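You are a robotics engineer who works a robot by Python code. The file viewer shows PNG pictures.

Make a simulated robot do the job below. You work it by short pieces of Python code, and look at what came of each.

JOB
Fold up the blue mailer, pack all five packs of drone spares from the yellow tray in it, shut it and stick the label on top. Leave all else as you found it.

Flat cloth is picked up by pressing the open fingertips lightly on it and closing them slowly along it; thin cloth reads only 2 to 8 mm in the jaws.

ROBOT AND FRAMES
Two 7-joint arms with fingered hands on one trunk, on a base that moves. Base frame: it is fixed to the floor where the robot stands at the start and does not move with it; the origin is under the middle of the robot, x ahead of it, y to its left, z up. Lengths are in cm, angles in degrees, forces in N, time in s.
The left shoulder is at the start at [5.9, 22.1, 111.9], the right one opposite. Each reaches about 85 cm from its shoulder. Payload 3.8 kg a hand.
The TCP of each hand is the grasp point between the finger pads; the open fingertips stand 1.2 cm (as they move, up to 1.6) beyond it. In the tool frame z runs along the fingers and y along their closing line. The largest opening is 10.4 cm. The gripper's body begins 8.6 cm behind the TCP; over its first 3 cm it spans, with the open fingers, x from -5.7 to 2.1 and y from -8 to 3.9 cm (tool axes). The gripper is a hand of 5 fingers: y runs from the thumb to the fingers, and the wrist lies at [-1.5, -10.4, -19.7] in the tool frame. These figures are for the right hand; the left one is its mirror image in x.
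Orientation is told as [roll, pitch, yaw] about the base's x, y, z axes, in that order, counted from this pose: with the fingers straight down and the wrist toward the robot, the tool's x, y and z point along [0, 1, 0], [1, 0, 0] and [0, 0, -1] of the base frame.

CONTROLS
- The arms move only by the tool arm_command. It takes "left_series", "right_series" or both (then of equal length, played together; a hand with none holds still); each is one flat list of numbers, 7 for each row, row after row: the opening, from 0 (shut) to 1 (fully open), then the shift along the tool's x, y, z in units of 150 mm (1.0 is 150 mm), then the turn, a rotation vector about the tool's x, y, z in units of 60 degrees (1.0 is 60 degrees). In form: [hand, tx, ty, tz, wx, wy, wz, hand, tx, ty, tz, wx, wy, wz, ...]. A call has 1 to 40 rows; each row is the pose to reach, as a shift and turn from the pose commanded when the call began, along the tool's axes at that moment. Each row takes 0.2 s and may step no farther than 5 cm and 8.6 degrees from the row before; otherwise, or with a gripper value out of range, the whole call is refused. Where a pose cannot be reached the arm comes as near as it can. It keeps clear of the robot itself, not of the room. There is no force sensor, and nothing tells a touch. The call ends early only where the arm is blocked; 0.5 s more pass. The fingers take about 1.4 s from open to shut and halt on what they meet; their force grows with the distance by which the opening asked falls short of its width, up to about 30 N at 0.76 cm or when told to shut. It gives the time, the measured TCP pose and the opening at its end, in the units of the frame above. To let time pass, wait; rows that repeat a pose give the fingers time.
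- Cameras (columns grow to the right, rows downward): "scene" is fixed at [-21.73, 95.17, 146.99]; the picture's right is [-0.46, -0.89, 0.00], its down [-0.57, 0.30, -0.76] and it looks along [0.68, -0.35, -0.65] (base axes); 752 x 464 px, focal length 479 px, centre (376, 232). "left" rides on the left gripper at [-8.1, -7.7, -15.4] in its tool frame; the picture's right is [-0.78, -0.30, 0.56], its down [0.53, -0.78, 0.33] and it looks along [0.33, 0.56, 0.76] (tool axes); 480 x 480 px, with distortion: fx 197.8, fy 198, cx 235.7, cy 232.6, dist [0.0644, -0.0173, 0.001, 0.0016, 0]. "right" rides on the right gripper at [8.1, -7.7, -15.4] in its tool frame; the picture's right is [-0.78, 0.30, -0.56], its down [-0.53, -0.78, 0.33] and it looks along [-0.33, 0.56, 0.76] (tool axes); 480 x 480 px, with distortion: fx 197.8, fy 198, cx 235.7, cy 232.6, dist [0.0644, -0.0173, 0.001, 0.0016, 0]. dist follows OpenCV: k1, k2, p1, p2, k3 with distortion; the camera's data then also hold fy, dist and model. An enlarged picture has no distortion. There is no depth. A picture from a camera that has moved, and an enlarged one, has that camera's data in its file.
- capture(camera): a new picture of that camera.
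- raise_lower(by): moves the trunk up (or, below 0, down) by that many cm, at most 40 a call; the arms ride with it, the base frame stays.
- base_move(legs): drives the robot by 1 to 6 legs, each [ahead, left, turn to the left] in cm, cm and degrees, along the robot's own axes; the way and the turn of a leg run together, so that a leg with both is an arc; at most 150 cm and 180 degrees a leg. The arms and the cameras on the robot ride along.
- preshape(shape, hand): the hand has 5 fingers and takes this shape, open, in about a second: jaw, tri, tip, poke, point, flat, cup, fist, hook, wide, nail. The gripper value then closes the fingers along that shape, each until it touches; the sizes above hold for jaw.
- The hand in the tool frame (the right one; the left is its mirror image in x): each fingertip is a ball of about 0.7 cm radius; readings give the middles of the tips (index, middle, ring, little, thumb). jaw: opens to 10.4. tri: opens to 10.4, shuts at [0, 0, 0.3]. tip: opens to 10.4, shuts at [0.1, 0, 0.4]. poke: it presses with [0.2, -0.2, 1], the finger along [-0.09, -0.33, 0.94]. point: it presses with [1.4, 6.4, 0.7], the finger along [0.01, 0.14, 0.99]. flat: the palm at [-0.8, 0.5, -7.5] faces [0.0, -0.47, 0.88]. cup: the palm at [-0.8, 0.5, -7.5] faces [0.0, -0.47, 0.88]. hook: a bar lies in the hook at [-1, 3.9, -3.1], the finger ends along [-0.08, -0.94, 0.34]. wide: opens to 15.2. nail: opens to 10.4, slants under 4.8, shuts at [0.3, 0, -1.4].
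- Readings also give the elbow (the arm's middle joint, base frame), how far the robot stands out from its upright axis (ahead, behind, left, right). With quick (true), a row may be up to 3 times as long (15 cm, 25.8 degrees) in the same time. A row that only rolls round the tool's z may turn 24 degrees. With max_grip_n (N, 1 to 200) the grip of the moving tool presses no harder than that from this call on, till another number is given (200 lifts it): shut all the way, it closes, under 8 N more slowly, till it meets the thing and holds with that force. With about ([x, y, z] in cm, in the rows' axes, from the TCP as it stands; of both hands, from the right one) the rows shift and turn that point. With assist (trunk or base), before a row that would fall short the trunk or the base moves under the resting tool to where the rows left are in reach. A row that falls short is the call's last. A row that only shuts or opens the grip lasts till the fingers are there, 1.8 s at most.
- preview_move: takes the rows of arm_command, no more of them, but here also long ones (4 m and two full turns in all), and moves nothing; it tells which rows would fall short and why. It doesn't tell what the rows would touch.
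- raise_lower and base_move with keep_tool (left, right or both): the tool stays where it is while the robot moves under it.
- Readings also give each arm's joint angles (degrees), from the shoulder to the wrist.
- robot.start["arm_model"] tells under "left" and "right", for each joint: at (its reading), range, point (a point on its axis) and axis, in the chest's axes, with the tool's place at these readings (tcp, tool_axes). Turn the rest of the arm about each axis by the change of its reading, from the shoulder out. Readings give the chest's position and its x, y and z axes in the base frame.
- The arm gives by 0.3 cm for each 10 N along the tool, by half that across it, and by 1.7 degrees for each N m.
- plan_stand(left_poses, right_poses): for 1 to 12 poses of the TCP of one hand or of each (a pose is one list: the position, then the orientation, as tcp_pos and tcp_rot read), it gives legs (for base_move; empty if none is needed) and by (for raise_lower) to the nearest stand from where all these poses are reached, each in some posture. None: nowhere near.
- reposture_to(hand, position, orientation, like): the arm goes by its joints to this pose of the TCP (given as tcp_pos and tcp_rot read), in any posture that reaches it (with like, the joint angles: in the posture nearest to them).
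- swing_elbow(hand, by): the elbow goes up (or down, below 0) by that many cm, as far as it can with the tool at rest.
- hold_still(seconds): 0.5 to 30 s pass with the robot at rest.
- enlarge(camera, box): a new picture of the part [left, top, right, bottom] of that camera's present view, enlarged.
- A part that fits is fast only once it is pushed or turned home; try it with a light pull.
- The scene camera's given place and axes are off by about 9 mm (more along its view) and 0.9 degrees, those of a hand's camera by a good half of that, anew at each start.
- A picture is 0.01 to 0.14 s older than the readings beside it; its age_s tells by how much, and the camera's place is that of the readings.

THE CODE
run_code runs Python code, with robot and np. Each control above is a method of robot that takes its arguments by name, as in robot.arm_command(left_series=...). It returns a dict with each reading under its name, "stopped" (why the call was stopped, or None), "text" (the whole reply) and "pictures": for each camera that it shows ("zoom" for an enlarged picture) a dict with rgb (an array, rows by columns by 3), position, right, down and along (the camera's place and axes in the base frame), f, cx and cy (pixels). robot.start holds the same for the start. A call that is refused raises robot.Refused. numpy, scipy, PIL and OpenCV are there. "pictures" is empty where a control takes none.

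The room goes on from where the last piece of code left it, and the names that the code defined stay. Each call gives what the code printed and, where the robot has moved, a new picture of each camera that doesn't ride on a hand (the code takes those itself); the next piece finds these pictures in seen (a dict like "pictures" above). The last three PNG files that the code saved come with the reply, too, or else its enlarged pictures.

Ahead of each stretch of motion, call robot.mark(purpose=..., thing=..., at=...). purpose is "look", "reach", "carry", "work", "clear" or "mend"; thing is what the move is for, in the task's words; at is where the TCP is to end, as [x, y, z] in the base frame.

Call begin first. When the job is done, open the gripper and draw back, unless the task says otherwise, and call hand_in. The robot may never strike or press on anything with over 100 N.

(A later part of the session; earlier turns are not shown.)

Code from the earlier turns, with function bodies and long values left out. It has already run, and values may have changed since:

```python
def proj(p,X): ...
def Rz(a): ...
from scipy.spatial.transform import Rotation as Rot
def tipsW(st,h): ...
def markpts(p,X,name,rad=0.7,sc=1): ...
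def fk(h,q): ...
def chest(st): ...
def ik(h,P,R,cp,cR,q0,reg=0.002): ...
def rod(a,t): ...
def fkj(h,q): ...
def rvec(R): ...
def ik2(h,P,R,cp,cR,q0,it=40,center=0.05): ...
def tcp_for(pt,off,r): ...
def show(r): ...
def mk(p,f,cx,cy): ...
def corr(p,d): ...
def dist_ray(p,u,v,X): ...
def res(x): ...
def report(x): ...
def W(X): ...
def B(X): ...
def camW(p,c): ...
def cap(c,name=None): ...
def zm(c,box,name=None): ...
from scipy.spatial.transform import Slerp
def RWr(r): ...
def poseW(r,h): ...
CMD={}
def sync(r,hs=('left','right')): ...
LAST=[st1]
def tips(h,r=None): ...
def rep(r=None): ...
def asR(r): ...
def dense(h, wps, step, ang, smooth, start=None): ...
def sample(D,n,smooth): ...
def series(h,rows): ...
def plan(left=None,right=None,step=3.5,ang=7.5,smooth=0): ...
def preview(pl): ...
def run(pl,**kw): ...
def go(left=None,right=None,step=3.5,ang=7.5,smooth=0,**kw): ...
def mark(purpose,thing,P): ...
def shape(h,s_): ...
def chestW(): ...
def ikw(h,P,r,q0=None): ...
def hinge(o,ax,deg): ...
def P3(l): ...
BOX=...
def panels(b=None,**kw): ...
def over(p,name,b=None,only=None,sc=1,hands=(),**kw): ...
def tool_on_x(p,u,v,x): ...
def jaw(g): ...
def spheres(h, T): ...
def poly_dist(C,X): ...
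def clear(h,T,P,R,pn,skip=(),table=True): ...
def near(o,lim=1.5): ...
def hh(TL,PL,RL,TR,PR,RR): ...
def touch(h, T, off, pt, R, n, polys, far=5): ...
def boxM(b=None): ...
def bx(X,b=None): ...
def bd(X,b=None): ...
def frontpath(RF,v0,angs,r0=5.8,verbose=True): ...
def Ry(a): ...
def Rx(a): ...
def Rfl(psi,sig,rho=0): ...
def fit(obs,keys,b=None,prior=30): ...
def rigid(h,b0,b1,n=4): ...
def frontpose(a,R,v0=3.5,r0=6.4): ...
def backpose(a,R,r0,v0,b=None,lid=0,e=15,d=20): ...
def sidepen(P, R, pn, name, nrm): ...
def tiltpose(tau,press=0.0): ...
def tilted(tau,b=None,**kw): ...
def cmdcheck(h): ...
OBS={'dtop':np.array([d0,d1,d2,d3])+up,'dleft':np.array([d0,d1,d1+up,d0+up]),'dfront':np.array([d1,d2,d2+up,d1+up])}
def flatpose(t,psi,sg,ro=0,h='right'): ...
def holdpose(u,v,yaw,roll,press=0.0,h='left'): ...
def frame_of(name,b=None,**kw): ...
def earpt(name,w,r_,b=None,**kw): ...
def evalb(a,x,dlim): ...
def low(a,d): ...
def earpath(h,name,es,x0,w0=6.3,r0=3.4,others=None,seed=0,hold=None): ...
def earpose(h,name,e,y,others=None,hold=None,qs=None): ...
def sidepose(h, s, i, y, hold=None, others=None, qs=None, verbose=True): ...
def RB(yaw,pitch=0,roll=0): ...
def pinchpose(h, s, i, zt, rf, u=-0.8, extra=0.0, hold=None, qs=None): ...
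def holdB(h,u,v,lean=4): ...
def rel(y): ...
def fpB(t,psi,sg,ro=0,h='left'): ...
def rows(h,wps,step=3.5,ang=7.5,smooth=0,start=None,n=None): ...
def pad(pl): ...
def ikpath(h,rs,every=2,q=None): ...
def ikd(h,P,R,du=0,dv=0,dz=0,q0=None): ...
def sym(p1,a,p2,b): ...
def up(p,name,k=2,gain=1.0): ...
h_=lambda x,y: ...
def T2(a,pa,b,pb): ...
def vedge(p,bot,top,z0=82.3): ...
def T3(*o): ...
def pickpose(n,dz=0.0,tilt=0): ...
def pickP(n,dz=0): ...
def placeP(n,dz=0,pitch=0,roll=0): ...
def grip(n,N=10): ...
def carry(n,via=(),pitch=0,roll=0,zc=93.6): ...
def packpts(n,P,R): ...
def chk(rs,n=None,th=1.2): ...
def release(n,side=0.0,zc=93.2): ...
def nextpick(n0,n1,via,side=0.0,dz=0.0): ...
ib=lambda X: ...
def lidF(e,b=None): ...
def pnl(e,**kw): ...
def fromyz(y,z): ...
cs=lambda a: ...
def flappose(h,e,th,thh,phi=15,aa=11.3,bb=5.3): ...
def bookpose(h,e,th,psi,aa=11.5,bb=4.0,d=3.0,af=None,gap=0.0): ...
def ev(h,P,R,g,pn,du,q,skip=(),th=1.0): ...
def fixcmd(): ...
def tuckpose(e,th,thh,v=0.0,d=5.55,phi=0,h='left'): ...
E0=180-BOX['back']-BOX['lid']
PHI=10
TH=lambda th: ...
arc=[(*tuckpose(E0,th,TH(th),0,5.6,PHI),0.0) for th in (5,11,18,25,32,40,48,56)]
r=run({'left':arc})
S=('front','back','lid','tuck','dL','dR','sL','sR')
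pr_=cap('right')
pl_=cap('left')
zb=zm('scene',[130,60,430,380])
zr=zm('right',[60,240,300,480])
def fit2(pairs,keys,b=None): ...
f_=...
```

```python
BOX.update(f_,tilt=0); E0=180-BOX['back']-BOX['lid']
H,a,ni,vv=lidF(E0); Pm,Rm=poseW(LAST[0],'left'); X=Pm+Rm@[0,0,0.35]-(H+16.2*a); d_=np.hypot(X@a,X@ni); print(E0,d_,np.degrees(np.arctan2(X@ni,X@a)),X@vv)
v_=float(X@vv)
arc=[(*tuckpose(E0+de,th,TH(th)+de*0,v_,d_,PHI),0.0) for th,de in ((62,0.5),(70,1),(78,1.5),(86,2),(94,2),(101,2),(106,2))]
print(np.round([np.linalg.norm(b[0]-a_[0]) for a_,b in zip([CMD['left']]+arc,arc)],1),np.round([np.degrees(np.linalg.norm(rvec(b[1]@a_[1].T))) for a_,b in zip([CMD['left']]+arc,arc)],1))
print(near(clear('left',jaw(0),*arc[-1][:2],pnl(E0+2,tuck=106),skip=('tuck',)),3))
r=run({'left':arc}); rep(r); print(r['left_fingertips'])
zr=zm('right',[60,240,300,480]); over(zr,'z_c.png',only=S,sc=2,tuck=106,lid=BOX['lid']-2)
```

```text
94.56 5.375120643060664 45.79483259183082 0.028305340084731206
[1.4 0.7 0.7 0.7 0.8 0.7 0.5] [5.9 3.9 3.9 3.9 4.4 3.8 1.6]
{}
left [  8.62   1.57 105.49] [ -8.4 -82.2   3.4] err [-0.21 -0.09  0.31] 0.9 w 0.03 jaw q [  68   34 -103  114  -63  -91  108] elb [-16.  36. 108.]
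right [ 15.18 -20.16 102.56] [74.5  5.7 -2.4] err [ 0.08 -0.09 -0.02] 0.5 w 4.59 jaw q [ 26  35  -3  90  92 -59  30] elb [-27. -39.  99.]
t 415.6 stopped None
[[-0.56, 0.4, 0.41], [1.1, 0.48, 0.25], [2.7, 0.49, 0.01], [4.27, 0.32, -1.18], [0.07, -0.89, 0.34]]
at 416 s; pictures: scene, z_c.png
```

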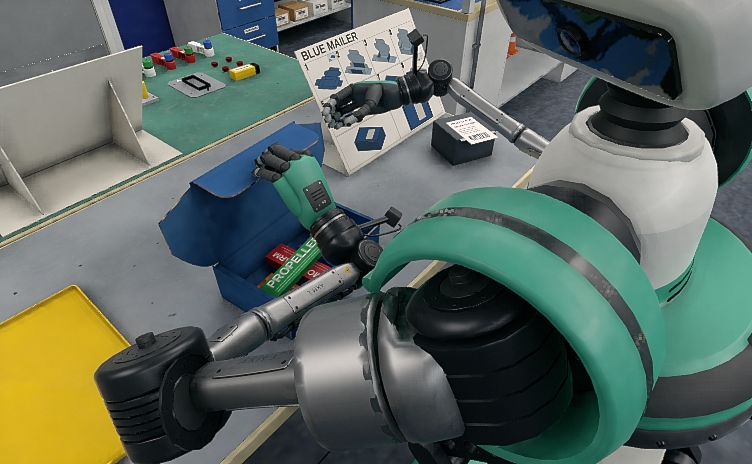

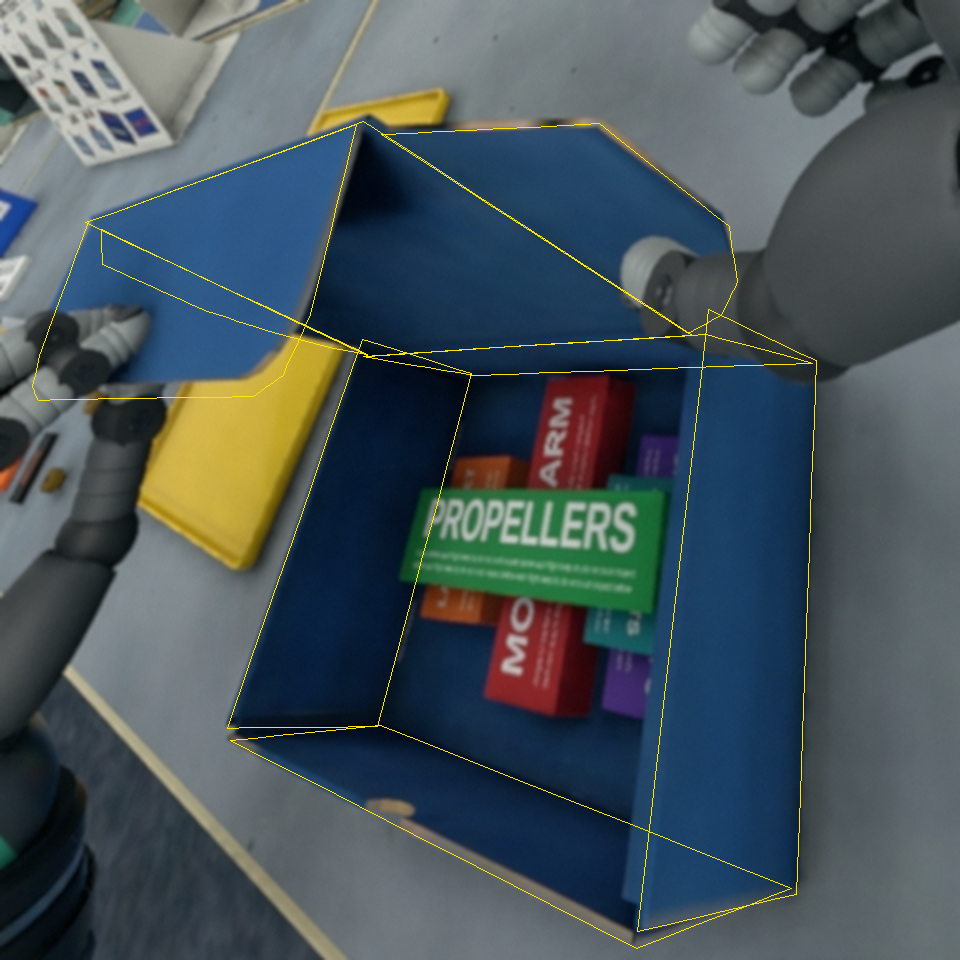

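```python
Pa,Ra=tuckpose(E0+2,111,90,v_,d_,PHI); E1=E0+1.5
Pl,Rl=flappose('left',E1,0,5); pre=Pl-5.0*Rl[:,2]
mid=Slerp([0,1],Rot.from_matrix([Ra,Rl]))
rs=[(Pa,Ra,0.0),(Pa,Ra,0.0)]+rows('left',[(Pa+[-0.2,0,0.9],Ra,0.55),(Pa+[-4.5,0.8,1.5],mid(0.05).as_matrix(),0.6,2),(np.array([1.5,14,106.]),mid(0.45).as_matrix(),0.55),(np.array([5.5,24.5,104.]),mid(0.8).as_matrix(),0.45),(pre,Rl,0.45)],ang=8.3,start=(Pa,Ra,0.0))
pn=pnl(E1,tuck=68); m={}
for P_,R_,g_ in rs[7:]:
    for k,v in clear('left',jaw(g_),P_,R_,pn).items():
        if v[0]<m.get(k,(3,))[0]: m[k]=v
print(len(rs),m); pv=preview({'left':rs})['text']; print(pv[:200])
if 'every row' in pv and min([v[0] for v in m.values()]+[9])>0.5:
    run({'left':rs[:2]}); mark('reach','dust flaps of the mailer',pre); r=run({'left':rs[2:]}); rep(r)
    BOX.update(tuck=68,lid=180-E1-BOX['back'])
    zr=zm('right',[60,240,300,480]); over(zr,'z_c.png',only=S,sc=2); zl=zm('left',[180,240,420,480]); over(zl,'z_a.png',only=S,sc=2); zb=zm('scene',[130,60,430,380]); over(zb,'z_b.png',only=S,sc=2)
```

```text
20 {'tuck': (1.2, 'f2')}
20 rows: left hand would fall short: row 13, 14 (row 13: joint 4 at its end (1 is at the shoulder); short by 2.4 cm and 8.0 degrees; another posture of the arm reaches the last pose; with assist the robot looks for a place from which the rows are in reach)
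left fingertips at the last pose, as now bent (base frame): [[39.2, 100.0, 103.0], [38.9, 100.4, 101.4], [38.3, 101.0, 100.0], [37.2, 102.1, 98.8], [38.0, 99.5, 102.6]]
left hand would fall short: row 13, 14 (row 13: joint 4 at its end (1 is at the shoulder); short by 2.4 cm and 8.0 degrees; another posture of the arm reaches the last pose; with assist the robot look
at 416 s; pictures: scene
```

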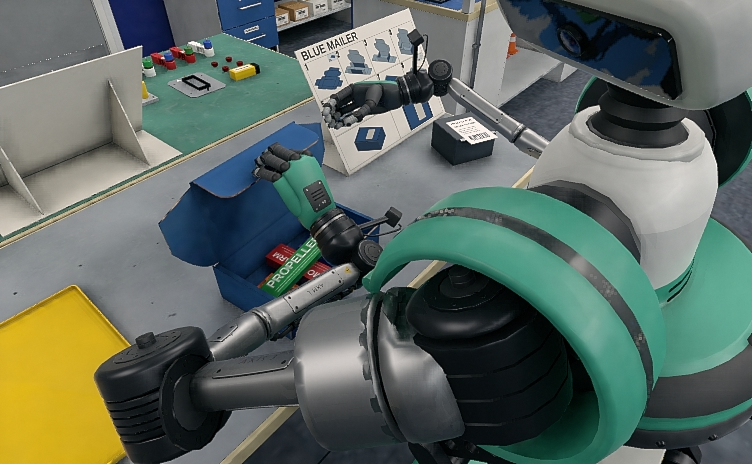

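```python
best=None
for (p1,s1),(p2,s2) in [(((4.2,15,104.5),0.2),((8,25,102),0.62)),(((4.5,15,103),0.3),((9,25.5,101.5),0.7)),(((5,16,104),0.15),((11,26,102),0.55))]:
    rs=[(Pa,Ra,0.0),(Pa,Ra,0.0)]+rows('left',[(Pa+[-0.2,0,0.9],Ra,0.55),(Pa+[-4.3,0.8,1.3],mid(0.03).as_matrix(),0.55,2),(np.array(p1,float),mid(s1).as_matrix(),0.45),(np.array(p2,float),mid(s2).as_matrix(),0.45),(pre,Rl,0.45)],ang=8.3,start=(Pa,Ra,0.0))
    m={}
    for P_,R_,g_ in rs[7:]:
        for k,v in clear('left',jaw(g_),P_,R_,pn).items():
            if v[0]<m.get(k,(3,))[0]: m[k]=v
    pv=preview({'left':rs})['text']; print(len(rs),m,pv[:150])
    if 'every row' in pv and min([v[0] for v in m.values()]+[9])>0.5: best=rs; break
if best:
    rs=best; run({'left':rs[:2]}); mark('reach','dust flaps of the mailer',pre); r=run({'left':rs[2:]}); rep(r)
    BOX.update(tuck=68,lid=180-E1-BOX['back'])
    zr=zm('right',[60,240,300,480]); over(zr,'z_c.png',only=S,sc=2); zl=zm('left',[180,240,420,480]); over(zl,'z_a.png',only=S,sc=2); zb=zm('scene',[130,60,430,380]); over(zb,'z_b.png',only=S,sc=2)
```

```text
22 rows: every row is in reach
left fingertips at the last pose, as now bent (base frame): [[39.2, 100.0, 103.0], [38.9, 100.4, 101.4], [38.3, 101.0, 100.0], [37.2, 102.1, 98.8], [38.0, 99.5, 102.6]]
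22 {'tuck': (1.0, 'f1')} every row is in reach
left fingertips at the last pose, as now bent (base frame): [[39.2, 100.0, 103.0], [38.9, 100.4, 101.4], [38.3, 101.0, 100.0], [
left [ 11.55  24.05 102.54] [-74.6   6.   10.4] err [ 0.11 -0.06 -0.03] 0.1 w 4.72 jaw q [ 60  80 -72 102 -13  20 174] elb [-32.  50. 117.]
right [ 15.19 -20.12 102.55] [74.5  5.9 -2.5] err [ 0.09 -0.05 -0.03] 0.3 w 4.59 jaw q [ 26  35  -3  89  92 -59  30] elb [-27. -39.  99.]
t 423.3 stopped None
at 423 s; pictures: scene, z_c.png, z_a.png, z_b.png
```

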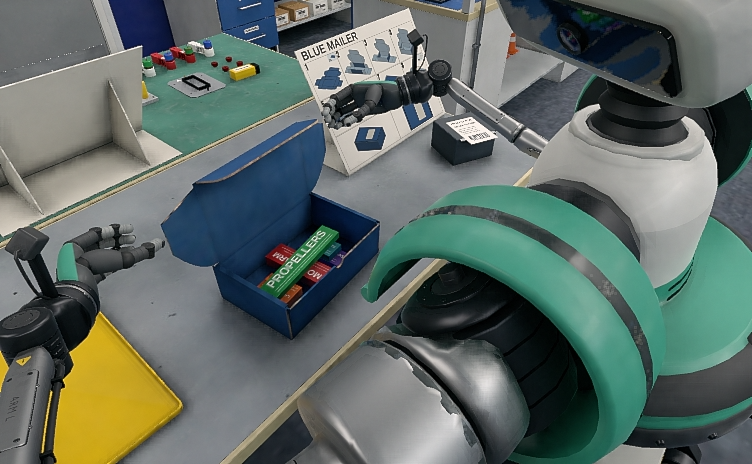

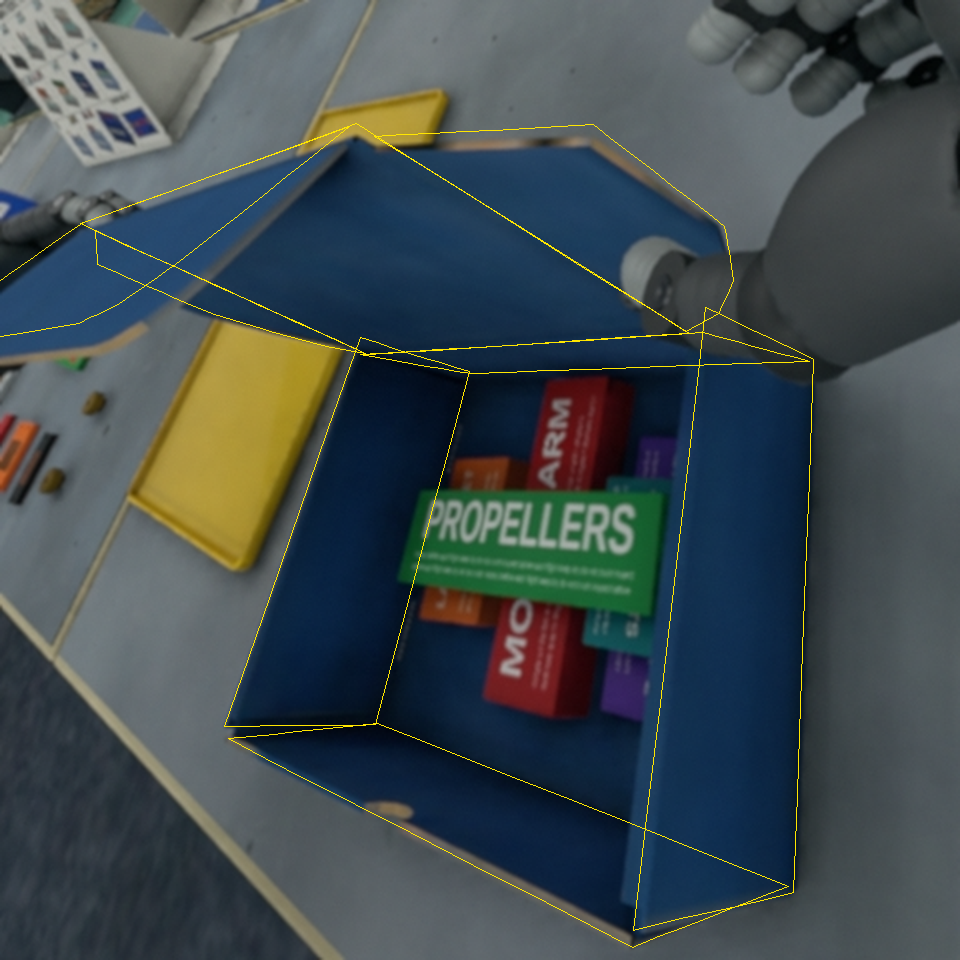

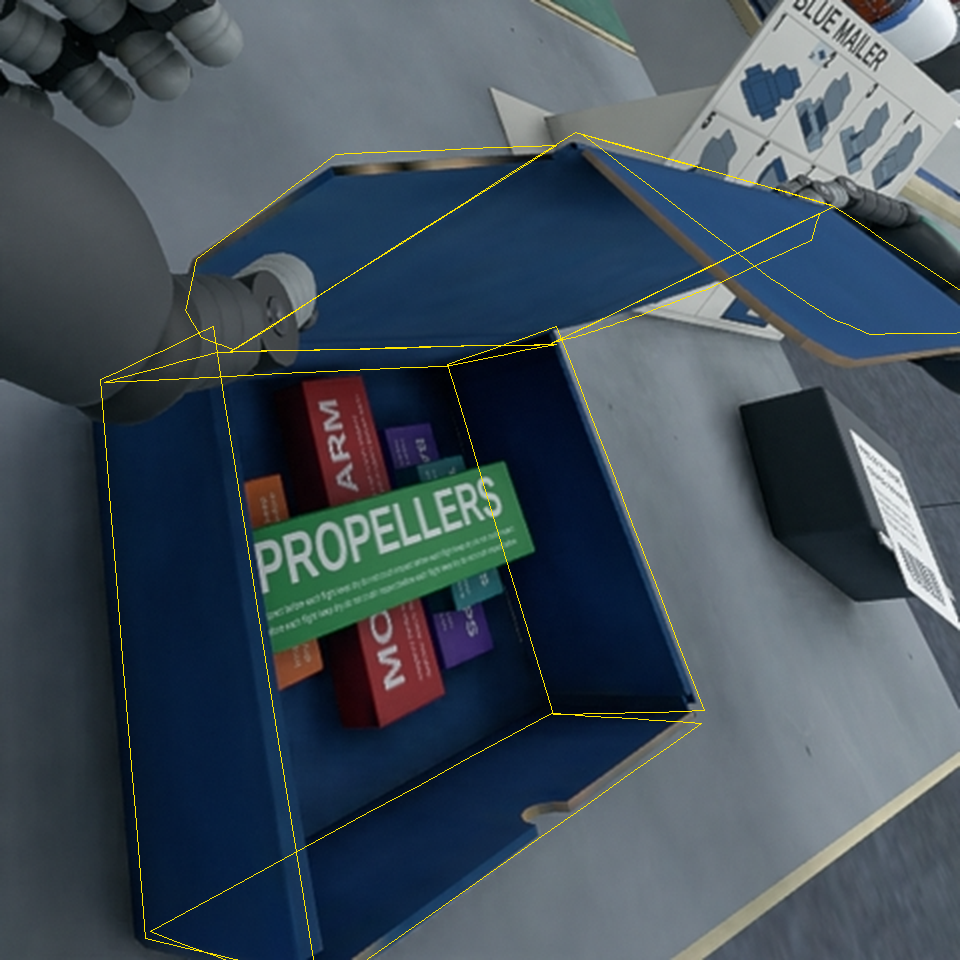

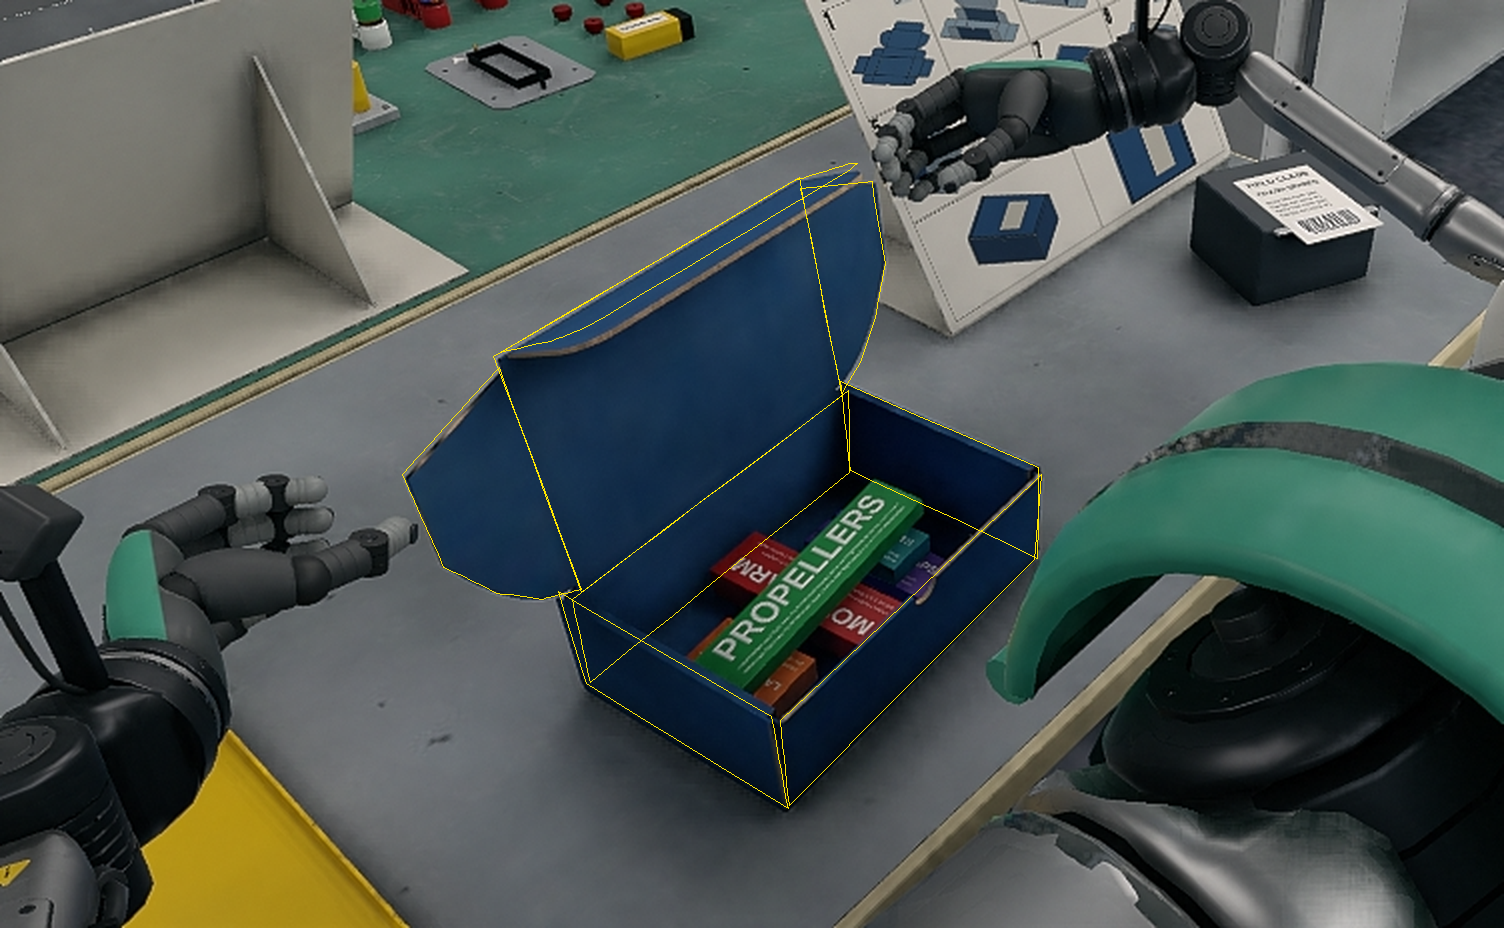

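```python
f_=fit2([(zb,[('front',2,781,719),('front',1,1037,473),('base',3,787,807),('base',2,585,683),('base',0,1036,558),('lid',2,499,358),('lid',1,801,179),('dL',4,405,478),('dR',4,874,183),('tuck',3,858,178),('tuck',4,590,347)]),
 (zr,[('front',2,230,737),('front',1,630,940),('lid',1,355,140),('dR',4,592,143)]),(zl,[('lid',2,573,144),('dL',4,335,170),('front',1,695,715)])],['u','v','yaw','front','back','lid','tuck','dL','dR'])
BOX.update(f_); E1=180-BOX['back']-BOX['lid']; print(E1)
FH=lambda th:np.interp(th,[0,30,60,88],[6,33,56,74])
def seq(h):
    o=[(*flappose(h,E1,0,6),0.3)]+[(*flappose(h,E1,th,FH(th)),0.0) for th in (0,15,30,45,60,75,88)]
    P,R,_=o[-1]; o+=[(P,R,0.4)]
    return o
for h in ('left','right'):
    o=seq(h); print(h,preview({h:o})['text'][:300])
    q=None
    for P_,R_,_ in o:
        q,e,pts,mg=ikw(h,P_,R_,q); print('  ',P_.round(0),q.round(0),round(e,1),int(mg),pts[3].round(0))
```

```text
{'u': 5.2, 'v': 1.36, 'yaw': 5.38, 'front': 87.1, 'back': 99.54, 'lid': -16.5, 'tuck': 73.52, 'dL': -0.5, 'dR': -2.03} res [0.24 0.16 0.11 0.15 0.12 0.22 0.13 0.09 0.17 0.48 1.35 0.15 0.07 0.23 0.12 0.11 0.05 0.18]
96.96
9 rows: every row is in reach
left fingertips at the last pose, as now bent (base frame): [[38.3, 91.8, 102.2], [37.7, 91.6, 100.6], [36.7, 91.5, 99.2], [35.1, 91.3, 98.3], [39.3, 85.8, 101.8]]
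left every row is in reach
left fingertips at the last pose, as now bent (base frame): [[38.3, 91.8, 102.2], [37.7, 91.6, 100.6], [36.7, 91.5, 99.2], [35.1, 91.3, 98.3], [39.3, 85.8, 101.8]]
   [ 12.  19. 101.] [  96.   75. -115.  105.   24.   12.  142.] 0.0 29 [-29.  50. 119.]
   [ 12.  19. 101.] [  98.   75. -118.  105.   27.   12.  140.] 0.0 29 [-29.  50. 120.]
   [ 10.  19. 101.] [ 18.  74. -31. 119.  31. -14. 124.] 0.0 24 [-34.  50. 112.]
   [  9.  18. 101.] [ -3.  41.  -4. 130.  21. -42. 105.] 0.0 13 [-39.  41.  98.]
   [  8.  17. 102.] [ -5.  18.  -5. 136.   0. -54.  99.] 0.0 8 [-41.  31.  92.]
   [  7.  16. 102.] [ -5.   8. -14. 137. -25. -61. 107.] 0.0 6 [-41.  25.  91.]
   [  7.  15. 102.] [ -3.   4. -23. 135. -44. -68. 116.] 0.0 9 [-40.  23.  91.]
   [  7.  14. 102.] [  1.  -0. -30. 130. -57. -76. 122.] 0.0 14 [-38.  20.  91.]
   [  7.  14. 102.] [  1.   0. -30. 130. -57. -76. 122.] 0.0 14 [-38.  21.  91.]
9 rows: every row is in reach
right fingertips at the last pose, as now bent (base frame): [[52.2, 65.9, 102.2], [51.8, 65.4, 100.7], [51.1, 64.8, 99.3], [50.0, 63.5, 98.4], [47.7, 70.0, 101.9]]
right every row is in reach
right fingertips at the last pose, as now bent (base frame): [[52.2, 65.9, 102.2], [51.8, 65.4, 100.7], [51.1, 64.8, 99.3], [50.0, 63.5, 98.4], [47.7, 70.0, 101.9]]
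   [ 15. -15. 101.] [ 26.  31.  -7.  91.  87. -57.  33.] 0.0 52 [-27. -37.  98.]
   [ 15. -15. 101.] [ 26.  30.  -7.  91.  87. -58.  33.] 0.0 52 [-27. -37.  98.]
   [ 14. -15. 101.] [ 16.  34.  -7. 107.  69. -45.  54.] 0.0 36 [-31. -38.  97.]
   [ 12. -15. 101.] [  8.  29.  -5. 120.  39. -45.  78.] 0.0 23 [-34. -36.  95.]
   [ 11. -14. 102.] [  4.  18.  -7. 128.  14. -52.  89.] 0.0 16 [-37. -31.  93.]
   [ 10. -13. 102.] [  1.  11. -14. 132. -11. -57. 100.] 0.0 12 [-38. -27.  92.]
   [  9. -12. 102.] [  2.   6. -22. 131. -31. -64. 110.] 0.0 12 [-38. -24.  91.]
   [  9. -10. 102.] [  4.   2. -29. 128. -46. -71. 117.] 0.0 16 [-37. -22.  91.]
   [  9. -10. 102.] [  4.   2. -29. 128. -46. -71. 118.] 0.0 16 [-37. -22.  91.]
at 423 s; pictures: scene
```

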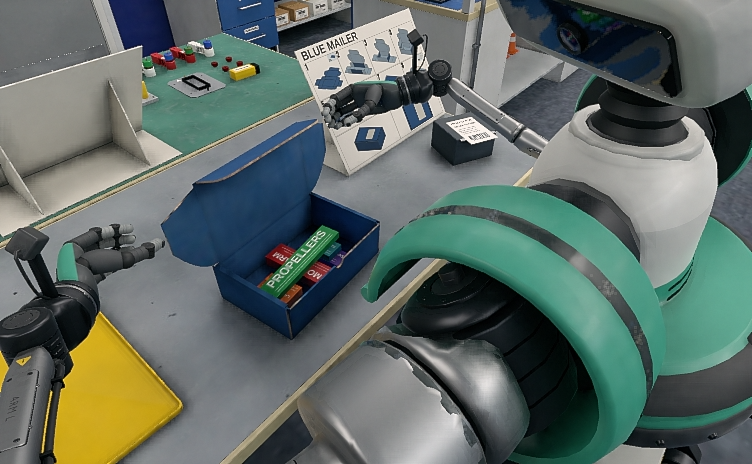

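```python
z1=zm('scene',[195,240,255,295]); up(z1,'z_a.png',1,1.5)
z2=zm('right',[120,290,190,350]); up(z2,'z_b.png',1,1.5)
z3=zm('left',[290,290,360,350]); up(z3,'z_c.png',1,1.5)
for bk in (90,95,100):
    pn=panels(back=bk); Hh=[pn['lid'][3],pn['lid'][0]]; print(bk,proj(z1,np.array(Hh[:1])).round(0),proj(z2,np.array(Hh[:1])).round(0),proj(z3,np.array(Hh[1:])).round(0))
```

```text
90 [[311. 191.]] [[236. 244.]] [[163. 230.]]
95 [[334. 206.]] [[230. 266.]] [[171. 252.]]
100 [[358. 222.]] [[225. 288.]] [[176. 274.]]
at 423 s; pictures: z_a.png, z_b.png, z_c.png
```

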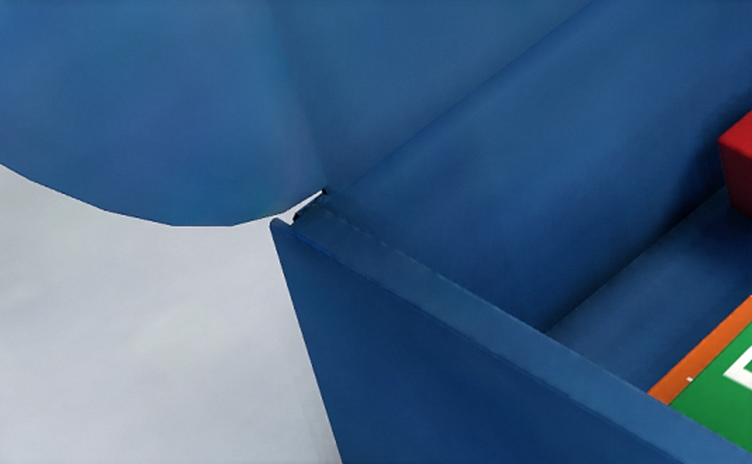

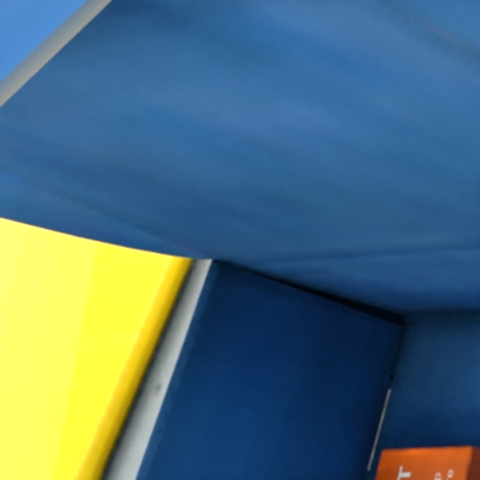

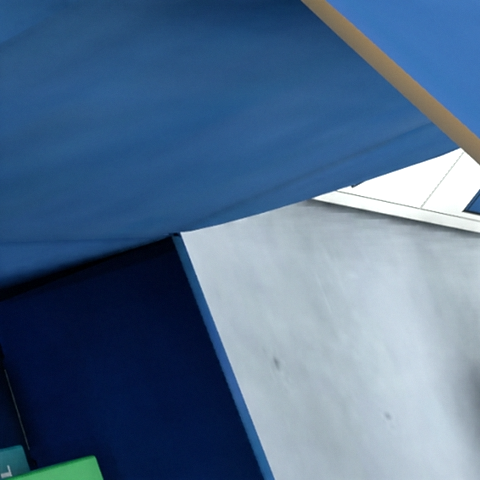

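```python
BOX['back']=93.3
f_=fit2([(zb,[('front',2,781,719),('front',1,1037,473),('base',3,787,807),('base',2,585,683),('base',0,1036,558),('lid',2,499,358),('lid',1,801,179),('dL',4,405,478),('dR',4,874,183),('tuck',3,858,178)]),
 (zr,[('front',2,230,737),('front',1,630,940),('lid',1,355,140),('dR',4,592,143)]),(zl,[('lid',2,573,144),('dL',4,335,170),('front',1,695,715)])],['u','v','yaw','front','lid','tuck','dL','dR'])
BOX.update(f_); E1=180-BOX['back']-BOX['lid']; print(E1)
pl={}
for h in ('left','right'):
    P,R=flappose(h,E1,0,6,bb=5.2); pl[h]=rows(h,[(P-2.2*R[:,2],R,0.35,2.0),(P,R,0.3,1.2)],n=4)+[(P,R,0.0)]*3
pv=preview(pl)['text']; print(pv[:40])
if 'every row' in pv:
    mark('reach','dust flaps of the mailer',pl['right'][-1][0]); run({h:v[:4] for h,v in pl.items()}); r=run({h:v[4:] for h,v in pl.items()},max_grip_n=22); rep(r); print(r['left_fingertips'],r['right_fingertips'])
    zb=zm('scene',[130,60,430,380]); over(zb,'z_b.png',only=S,sc=2)
```

```text
{'u': 5.23, 'v': 1.29, 'yaw': 5.56, 'front': 87.03, 'lid': -6.49, 'tuck': 68.53, 'dL': -0.52, 'dR': -1.11} res [0.14 0.14 0.02 0.17 0.11 0.05 0.1  0.07 0.12 0.21 0.08 0.12 0.27 0.23 0.27 0.14 0.16]
93.19
7 rows: every row is in reach
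left fingertips at the last pose, as now bent (base frame): [[43.6, 97.2, 101.6], [43.3, 97.6, 100.0], [42.9, 98.3, 98.6], [42.1, 99.6, 97.4], [38.4, 94.0, 101.4]]
right fingertips at the last pose, as now bent (base frame): [[59.8, 67.3, 101.7], [60.0, 66.9, 100.1], [60.3, 66.1, 98.7], [61.0, 64.7, 97.5], [54.3, 64.7, 101.5]]
every row is in reach
left fingertips at
left [ 11.86  19.18 101.39] [-74.6   3.3  11.8] err [-0.06 -0.13  0.08] 0.3 w 0.0 jaw q [ 60  76 -75 106  -5  10 162] elb [-30.  50. 115.]
right [ 15.21 -15.19 101.29] [74.6  3.1 -0.3] err [-0.06 -0.09 -0.02] 0.2 w 0.03 jaw q [ 26  30  -7  91  90 -56  27] elb [-27. -37.  98.]
t 427.3 stopped None
[[-0.35, 0.32, 0.42], [1.07, 0.44, 0.32], [2.71, 0.44, 0.08], [4.17, 0.2, -1.2], [-0.04, -0.74, 0.18]] [[0.71, 0.56, 0.37], [-1.12, 0.52, 0.3], [-2.82, 0.55, 0.08], [-4.2, 0.15, -1.2], [0.11, -0.75, 0.29]]
at 427 s; pictures: scene, z_b.png
```

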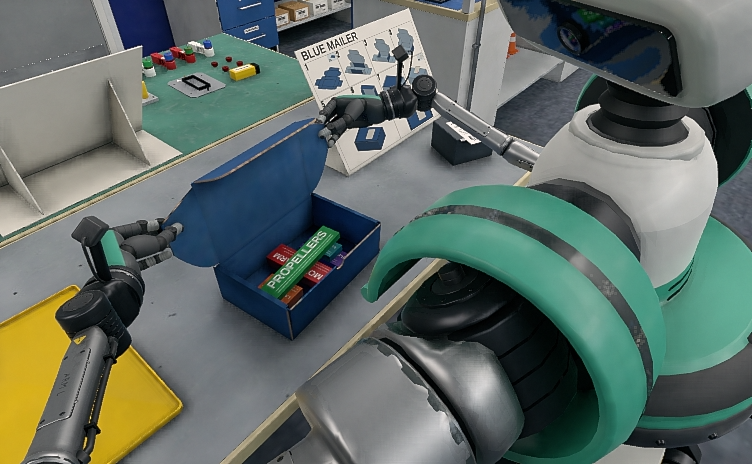

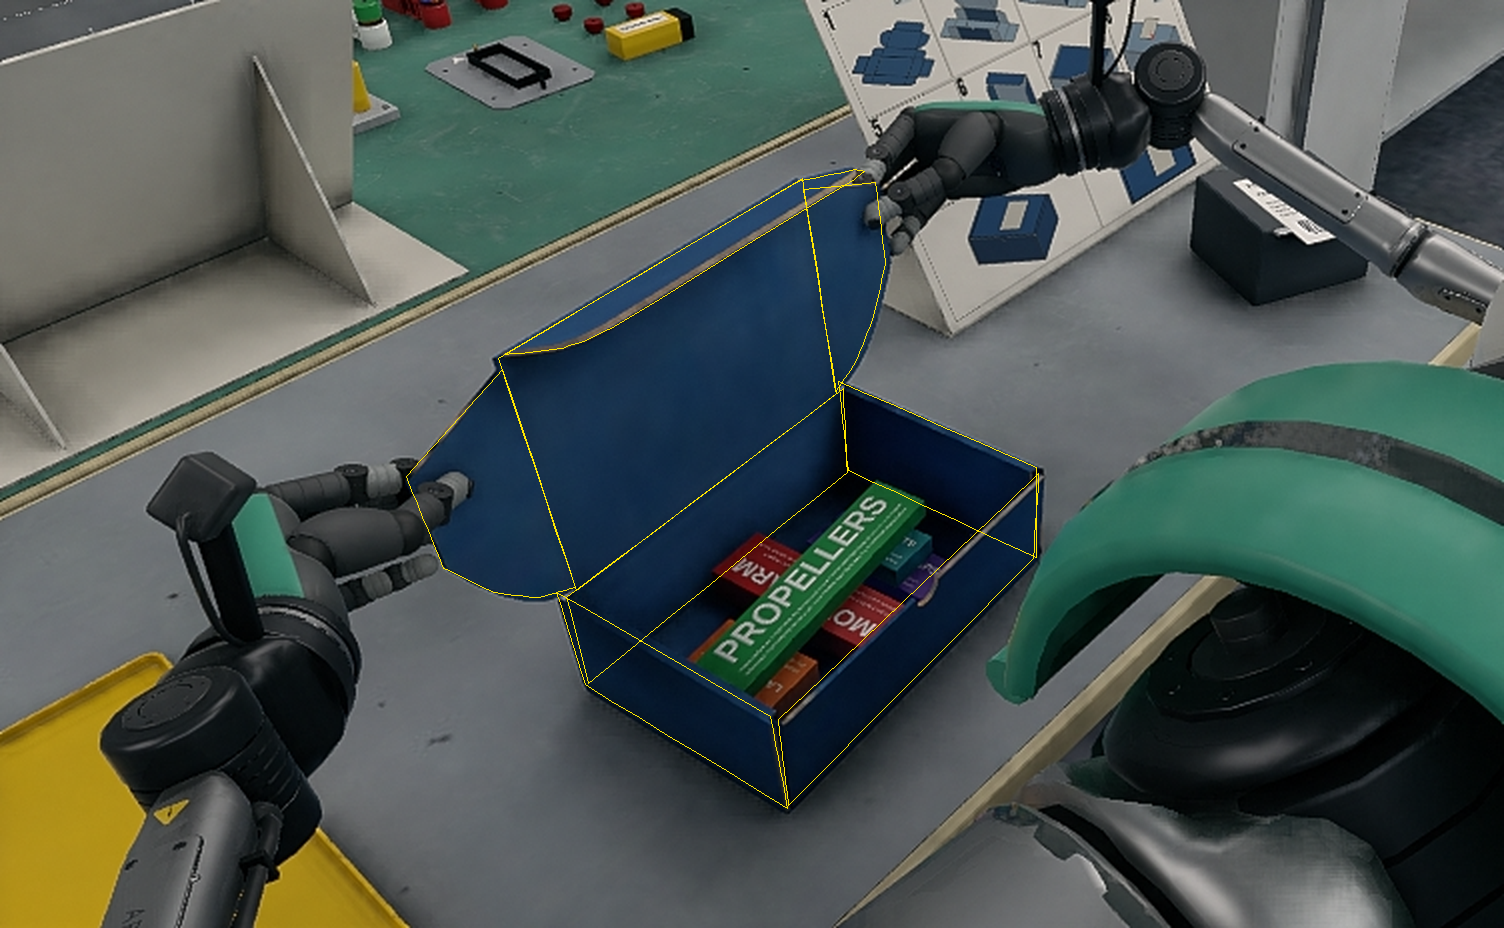

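```python
ths=(5,12,20,28,36,45,54,63,72,81,90)
FH=lambda th:np.interp(th,[0,30,60,90],[6,33,56,76])
pl={h:[(*flappose(h,E1,th,FH(th),bb=5.2),0.0) for th in ths] for h in ('left','right')}
pv=preview(pl)['text']; print(pv[:100]); print(hh(jaw(0),*pl['left'][-1][:2],jaw(0),*pl['right'][-1][:2]))
if 'every row' in pv:
    mark('work','dust flaps of the mailer',pl['right'][-1][0]); r=run(pl); rep(r); print(r['left_fingertips'],r['right_fingertips'])
    zb=zm('scene',[130,60,430,380]); over(zb,'z_b.png',only=S,sc=2,dL=90,dR=90); pl_=cap('left'); over(pl_,'z_a.png',only=S,sc=2,dL=90,dR=90); pr_=cap('right'); over(pr_,'z_c.png',only=S,sc=2,dL=90,dR=90)
```

```text
11 rows: every row is in reach
left fingertips at the last pose, as now bent (base frame): [[39.0, 89.1, 101.9], [38.4, 89.0, 100.5], [37.7, 88.7, 99.0], [36.2, 88.1, 98.0], [39.0, 87.9, 101.6]]
right fingertips at the last pose, as now bent (base frame): [[50.5, 67.8, 102.0], [50.1, 67.4, 100.6], [49.5, 66.9, 99.1], [48.1, 66.1, 98.1], [49.6, 68.5, 101.7]]
every row is in reach
left fingertips at the last pose, as now bent (base frame): [[39.0, 89.1, 101.
(3.3, 'wrist', 'wrist')
left [  6.92  13.9  101.83] [-71.9   1.   82.3] err [-0.07  0.55  0.21] 0.8 w 0.0 jaw q [ 18  23 -46 128 -47 -96 143] elb [-30.  32.  94.]
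right [  9.2  -10.21 101.91] [ 72.3   0.7 -70.7] err [-0.08 -0.01  0.29] 0.5 w 0.03 jaw q [  8  10 -35 126 -49 -74 130] elb [-35. -26.  92.]
t 431.2 stopped None
[[-0.48, 0.53, 0.39], [1.12, 0.33, 0.16], [2.89, 0.28, -0.02], [4.17, 0.2, -1.2], [-0.04, -0.74, 0.18]] [[0.7, 0.56, 0.48], [-1.12, 0.52, 0.3], [-2.8, 0.41, 0.0], [-4.2, 0.15, -1.2], [0.05, -0.68, 0.25]]
at 431 s; pictures: scene, z_b.png, z_a.png, z_c.png
```

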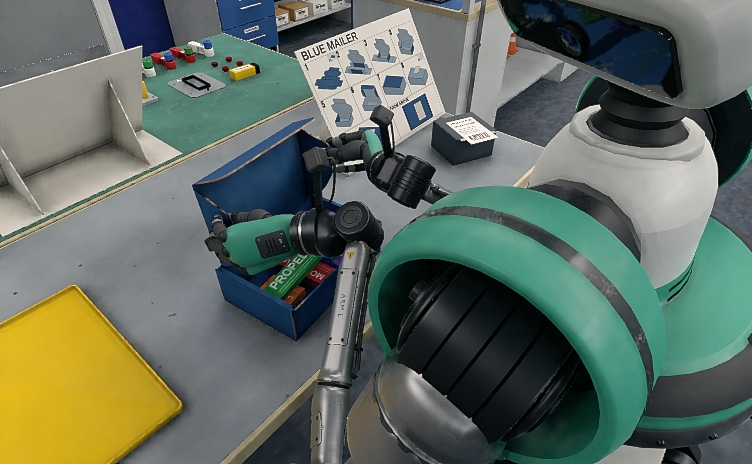

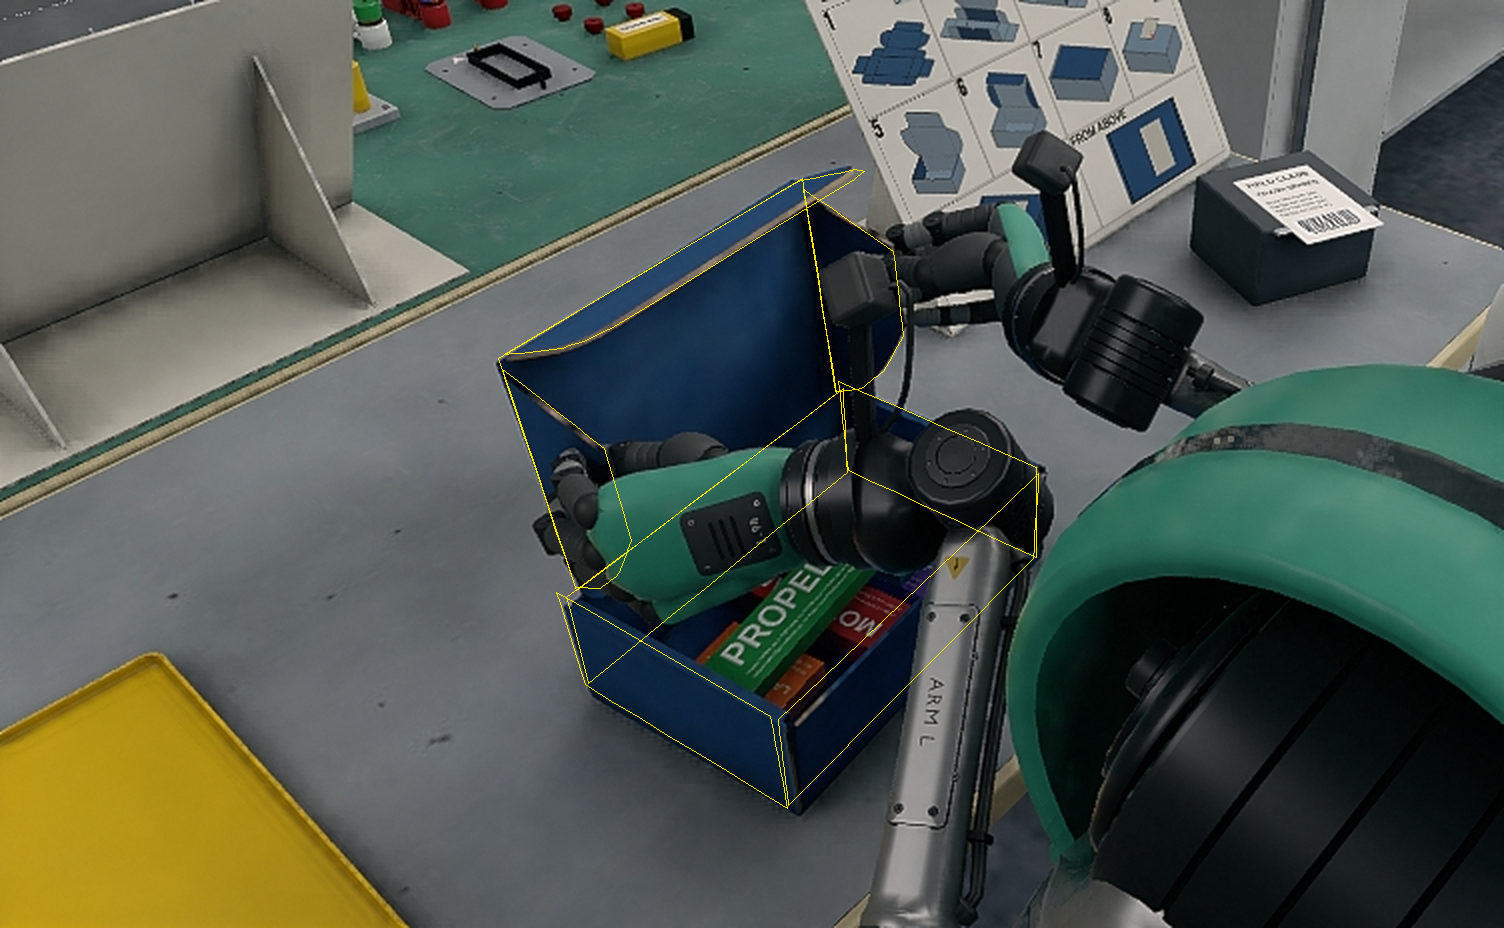

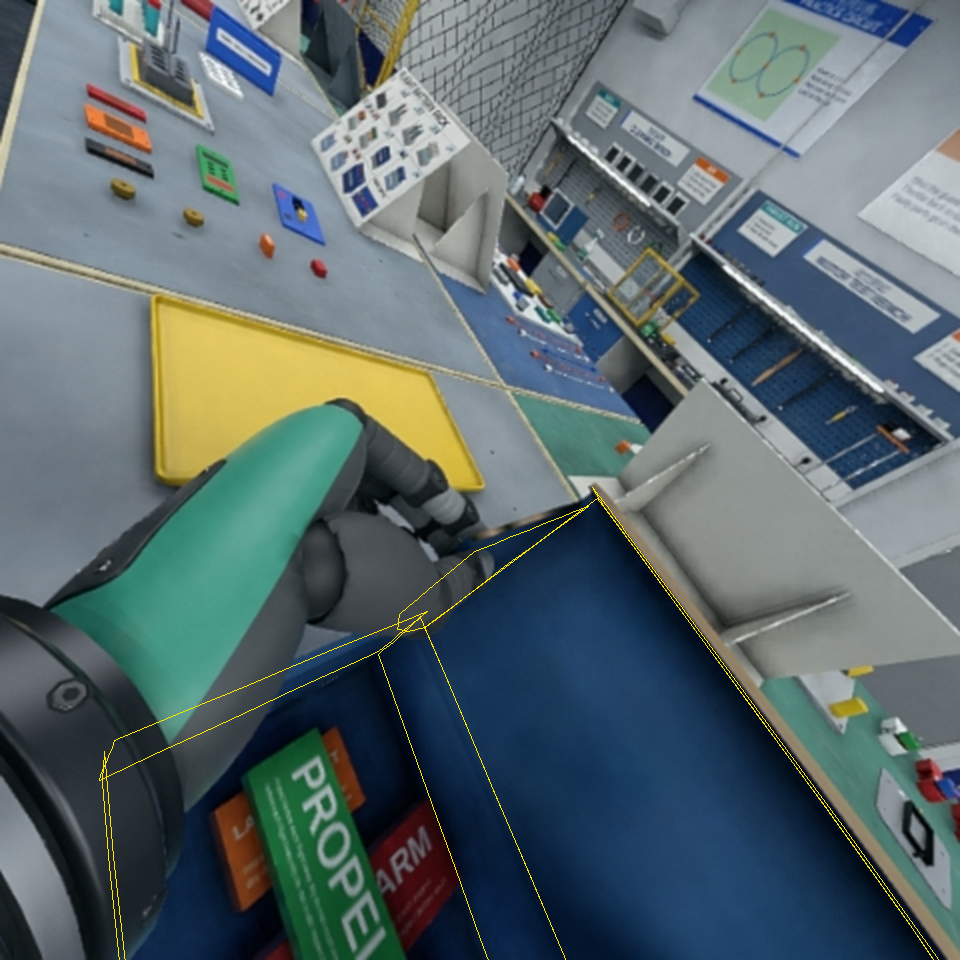

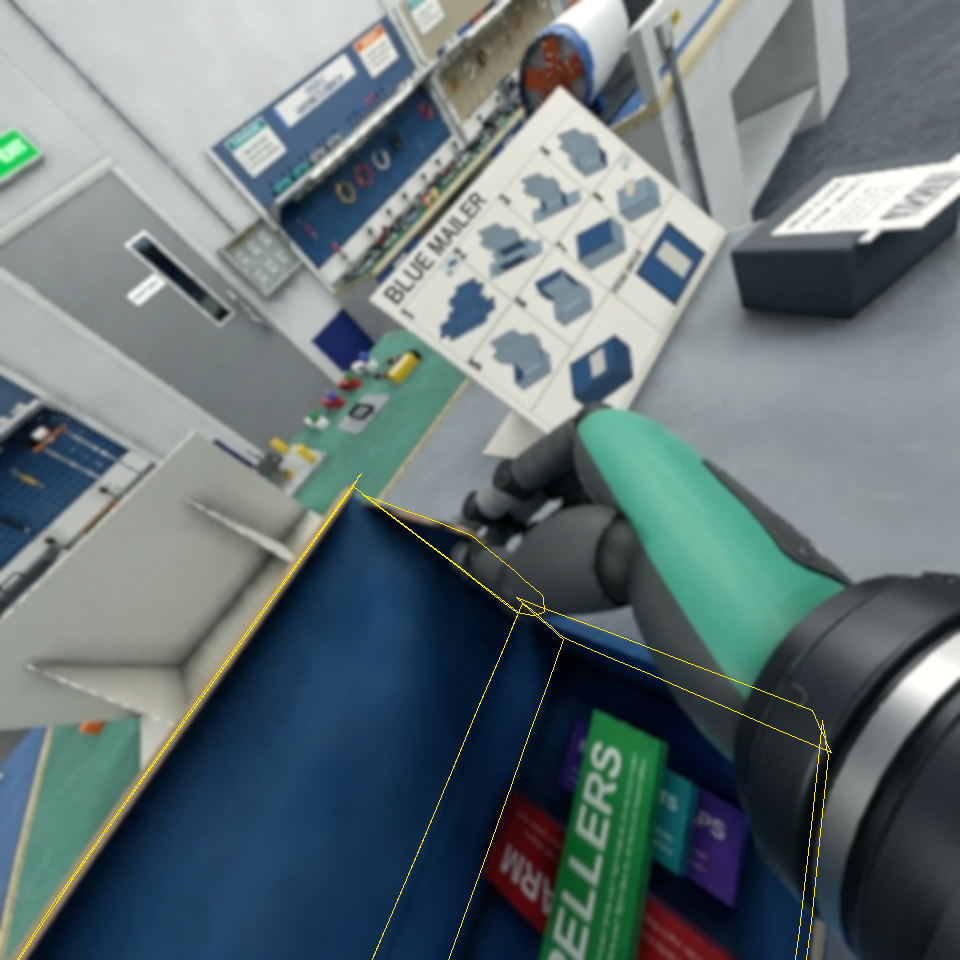

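```python
BOX.update(u=4.7,yaw=6.3,lid=-8.5); E2=180-BOX['back']-BOX['lid']
def minclear(h,rs,pn,th=2.5,skip=()):
    m={}
    for i,(P_,R_,g_) in enumerate(rs):
        for k,v in clear(h,jaw(g_),P_,R_,pn,skip=skip).items():
            if v[0]<m.get(k,(th,))[0]: m[k]=v+(i,)
    return m
pl={}; pn=dict(pnl(E2,dL=57,dR=57),**OBS); Bx=dict(BOX)
for h in ('left','right'):
    sg=1 if h=='left' else -1; o=sg*lidF(E2)[3]
    BOX.update(u=5.23,yaw=5.56); A0=flappose(h,E1,78,68,bb=5.2); A=flappose(h,E1,62,52,bb=5.3); BOX.update(Bx)
    Pb,Rb_,gb=bookpose(h,E2,99,50,gap=1.0); C=Pb+6.0*o
    sl=Slerp([0,1],Rot.from_matrix([A[1],Rb_]))
    B_=A[0]-3.3*A[1][:,2]+0.8*o
    pl[h]=rows(h,[(*A0,0.15),(*A,0.3),(B_,sl(0.15).as_matrix(),0.35),(B_+4.2*o+[1.0,0,0.3],sl(0.45).as_matrix(),0.45),(C+0.8*o,sl(0.85).as_matrix(),gb),(C,Rb_,gb)],ang=8.3,n=16)
    print(h,C.round(1),gb,minclear(h,pl[h][2:],pn))
    q=None
    for P_,R_,_ in pl[h][::3]:
        q,e,pts,mg=ikw(h,P_,R_,q); print('  ',P_.round(0),q.round(0),round(e,1),int(mg),pts[3].round(0))
try: print(preview(pl)['text'][:200])
except Exception as e: print(e)
print([round(np.degrees(np.linalg.norm(rvec(b[1]@a_[1].T))),1) for a_,b in zip([CMD['left']]+pl['left'],pl['left'])])
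```

```text
left [ 10.7  18.8 101.5] 0.5061942800552987 {'dL': (0.5, 'f0', 0)}
   [  7.  14. 102.] [ -2.   5. -27. 131. -53. -69. 125.] 0.0 12 [-40.  23.  91.]
   [  7.  17. 102.] [ -9.  13. -10. 139. -15. -52. 104.] 0.0 5 [-43.  28.  92.]
   [  5.  20. 103.] [-12.  35.   8. 139.  29. -49.  84.] 0.0 4 [-43.  39.  97.]
   [  6.  22. 103.] [ -6.  57.  10. 126.  68. -43.  61.] 0.0 18 [-39.  47. 105.]
   [  9.  20. 102.] [ 27.  59. -16. 107.  88. -54.  36.] 0.0 37 [-31.  47. 107.]
   [ 11.  19. 101.] [ 49.  50. -32.  89.  95. -73.  18.] 0.0 42 [-23.  43. 108.]
right [ 14.4 -14.5 101.5] 0.5061942800552987 {'dR': (0.6, 'f0', 0)}
   [  9. -11. 102.] [  1.   5. -25. 129. -41. -61. 118.] 0.0 15 [-38. -24.  91.]
   [ 10. -13. 102.] [ -1.  18. -10. 132.   1. -49.  97.] 0.0 12 [-39. -31.  92.]
   [  9. -18. 103.] [  2.  45.  -2. 127.  44. -42.  78.] 0.0 16 [-37. -43. 100.]
   [ 10. -19. 103.] [ 20.  58. -13. 111.  84. -44.  44.] 0.0 33 [-32. -47. 106.]
   [ 13. -16. 102.] [ 45.  46. -27.  90.  92. -64.  22.] 0.0 50 [-23. -42. 106.]
   [ 14. -14. 101.] [ 64.  37. -42.  68.  97. -80.   4.] 0.0 35 [-17. -38. 110.]
16 rows: every row is in reach
left fingertips at the last pose, as now bent (base frame): [[40.5, 94.4, 101.5], [40.2, 95.7, 100.6], [39.9, 97.1, 99.6], [39.7, 99.0, 99.6], [39.2, 94.9, 101.5]]
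right fingertips at the last pose, as now bent (base frame): [[55.8, 66.8, 101.6], [56.9, 65.8, 100.6], [58.0, 64.8, 99.7], [59.4, 63.6, 99.7], [55.6, 65.4, 101.5]]
every row is in reach
left fingertips at the last pose, as now bent (base frame): [[40.5, 94.4, 101.5], [40.2, 95.7, 100.6], [39.9, 97.1, 99.6], [39.7, 99.0, 99.6], [39.2, 94.9, 101.5]]
right fingerti
[np.float64(6.6), np.float64(6.7), np.float64(6.8), np.float64(6.6), np.float64(6.8), np.float64(6.8), np.float64(6.8), np.float64(6.8), np.float64(6.8), np.float64(6.8), np.float64(6.8), np.float64(6.8), np.float64(6.8), np.float64(6.8), np.float64(6.8), np.float64(6.8)]
at 431 s; pictures: scene
```

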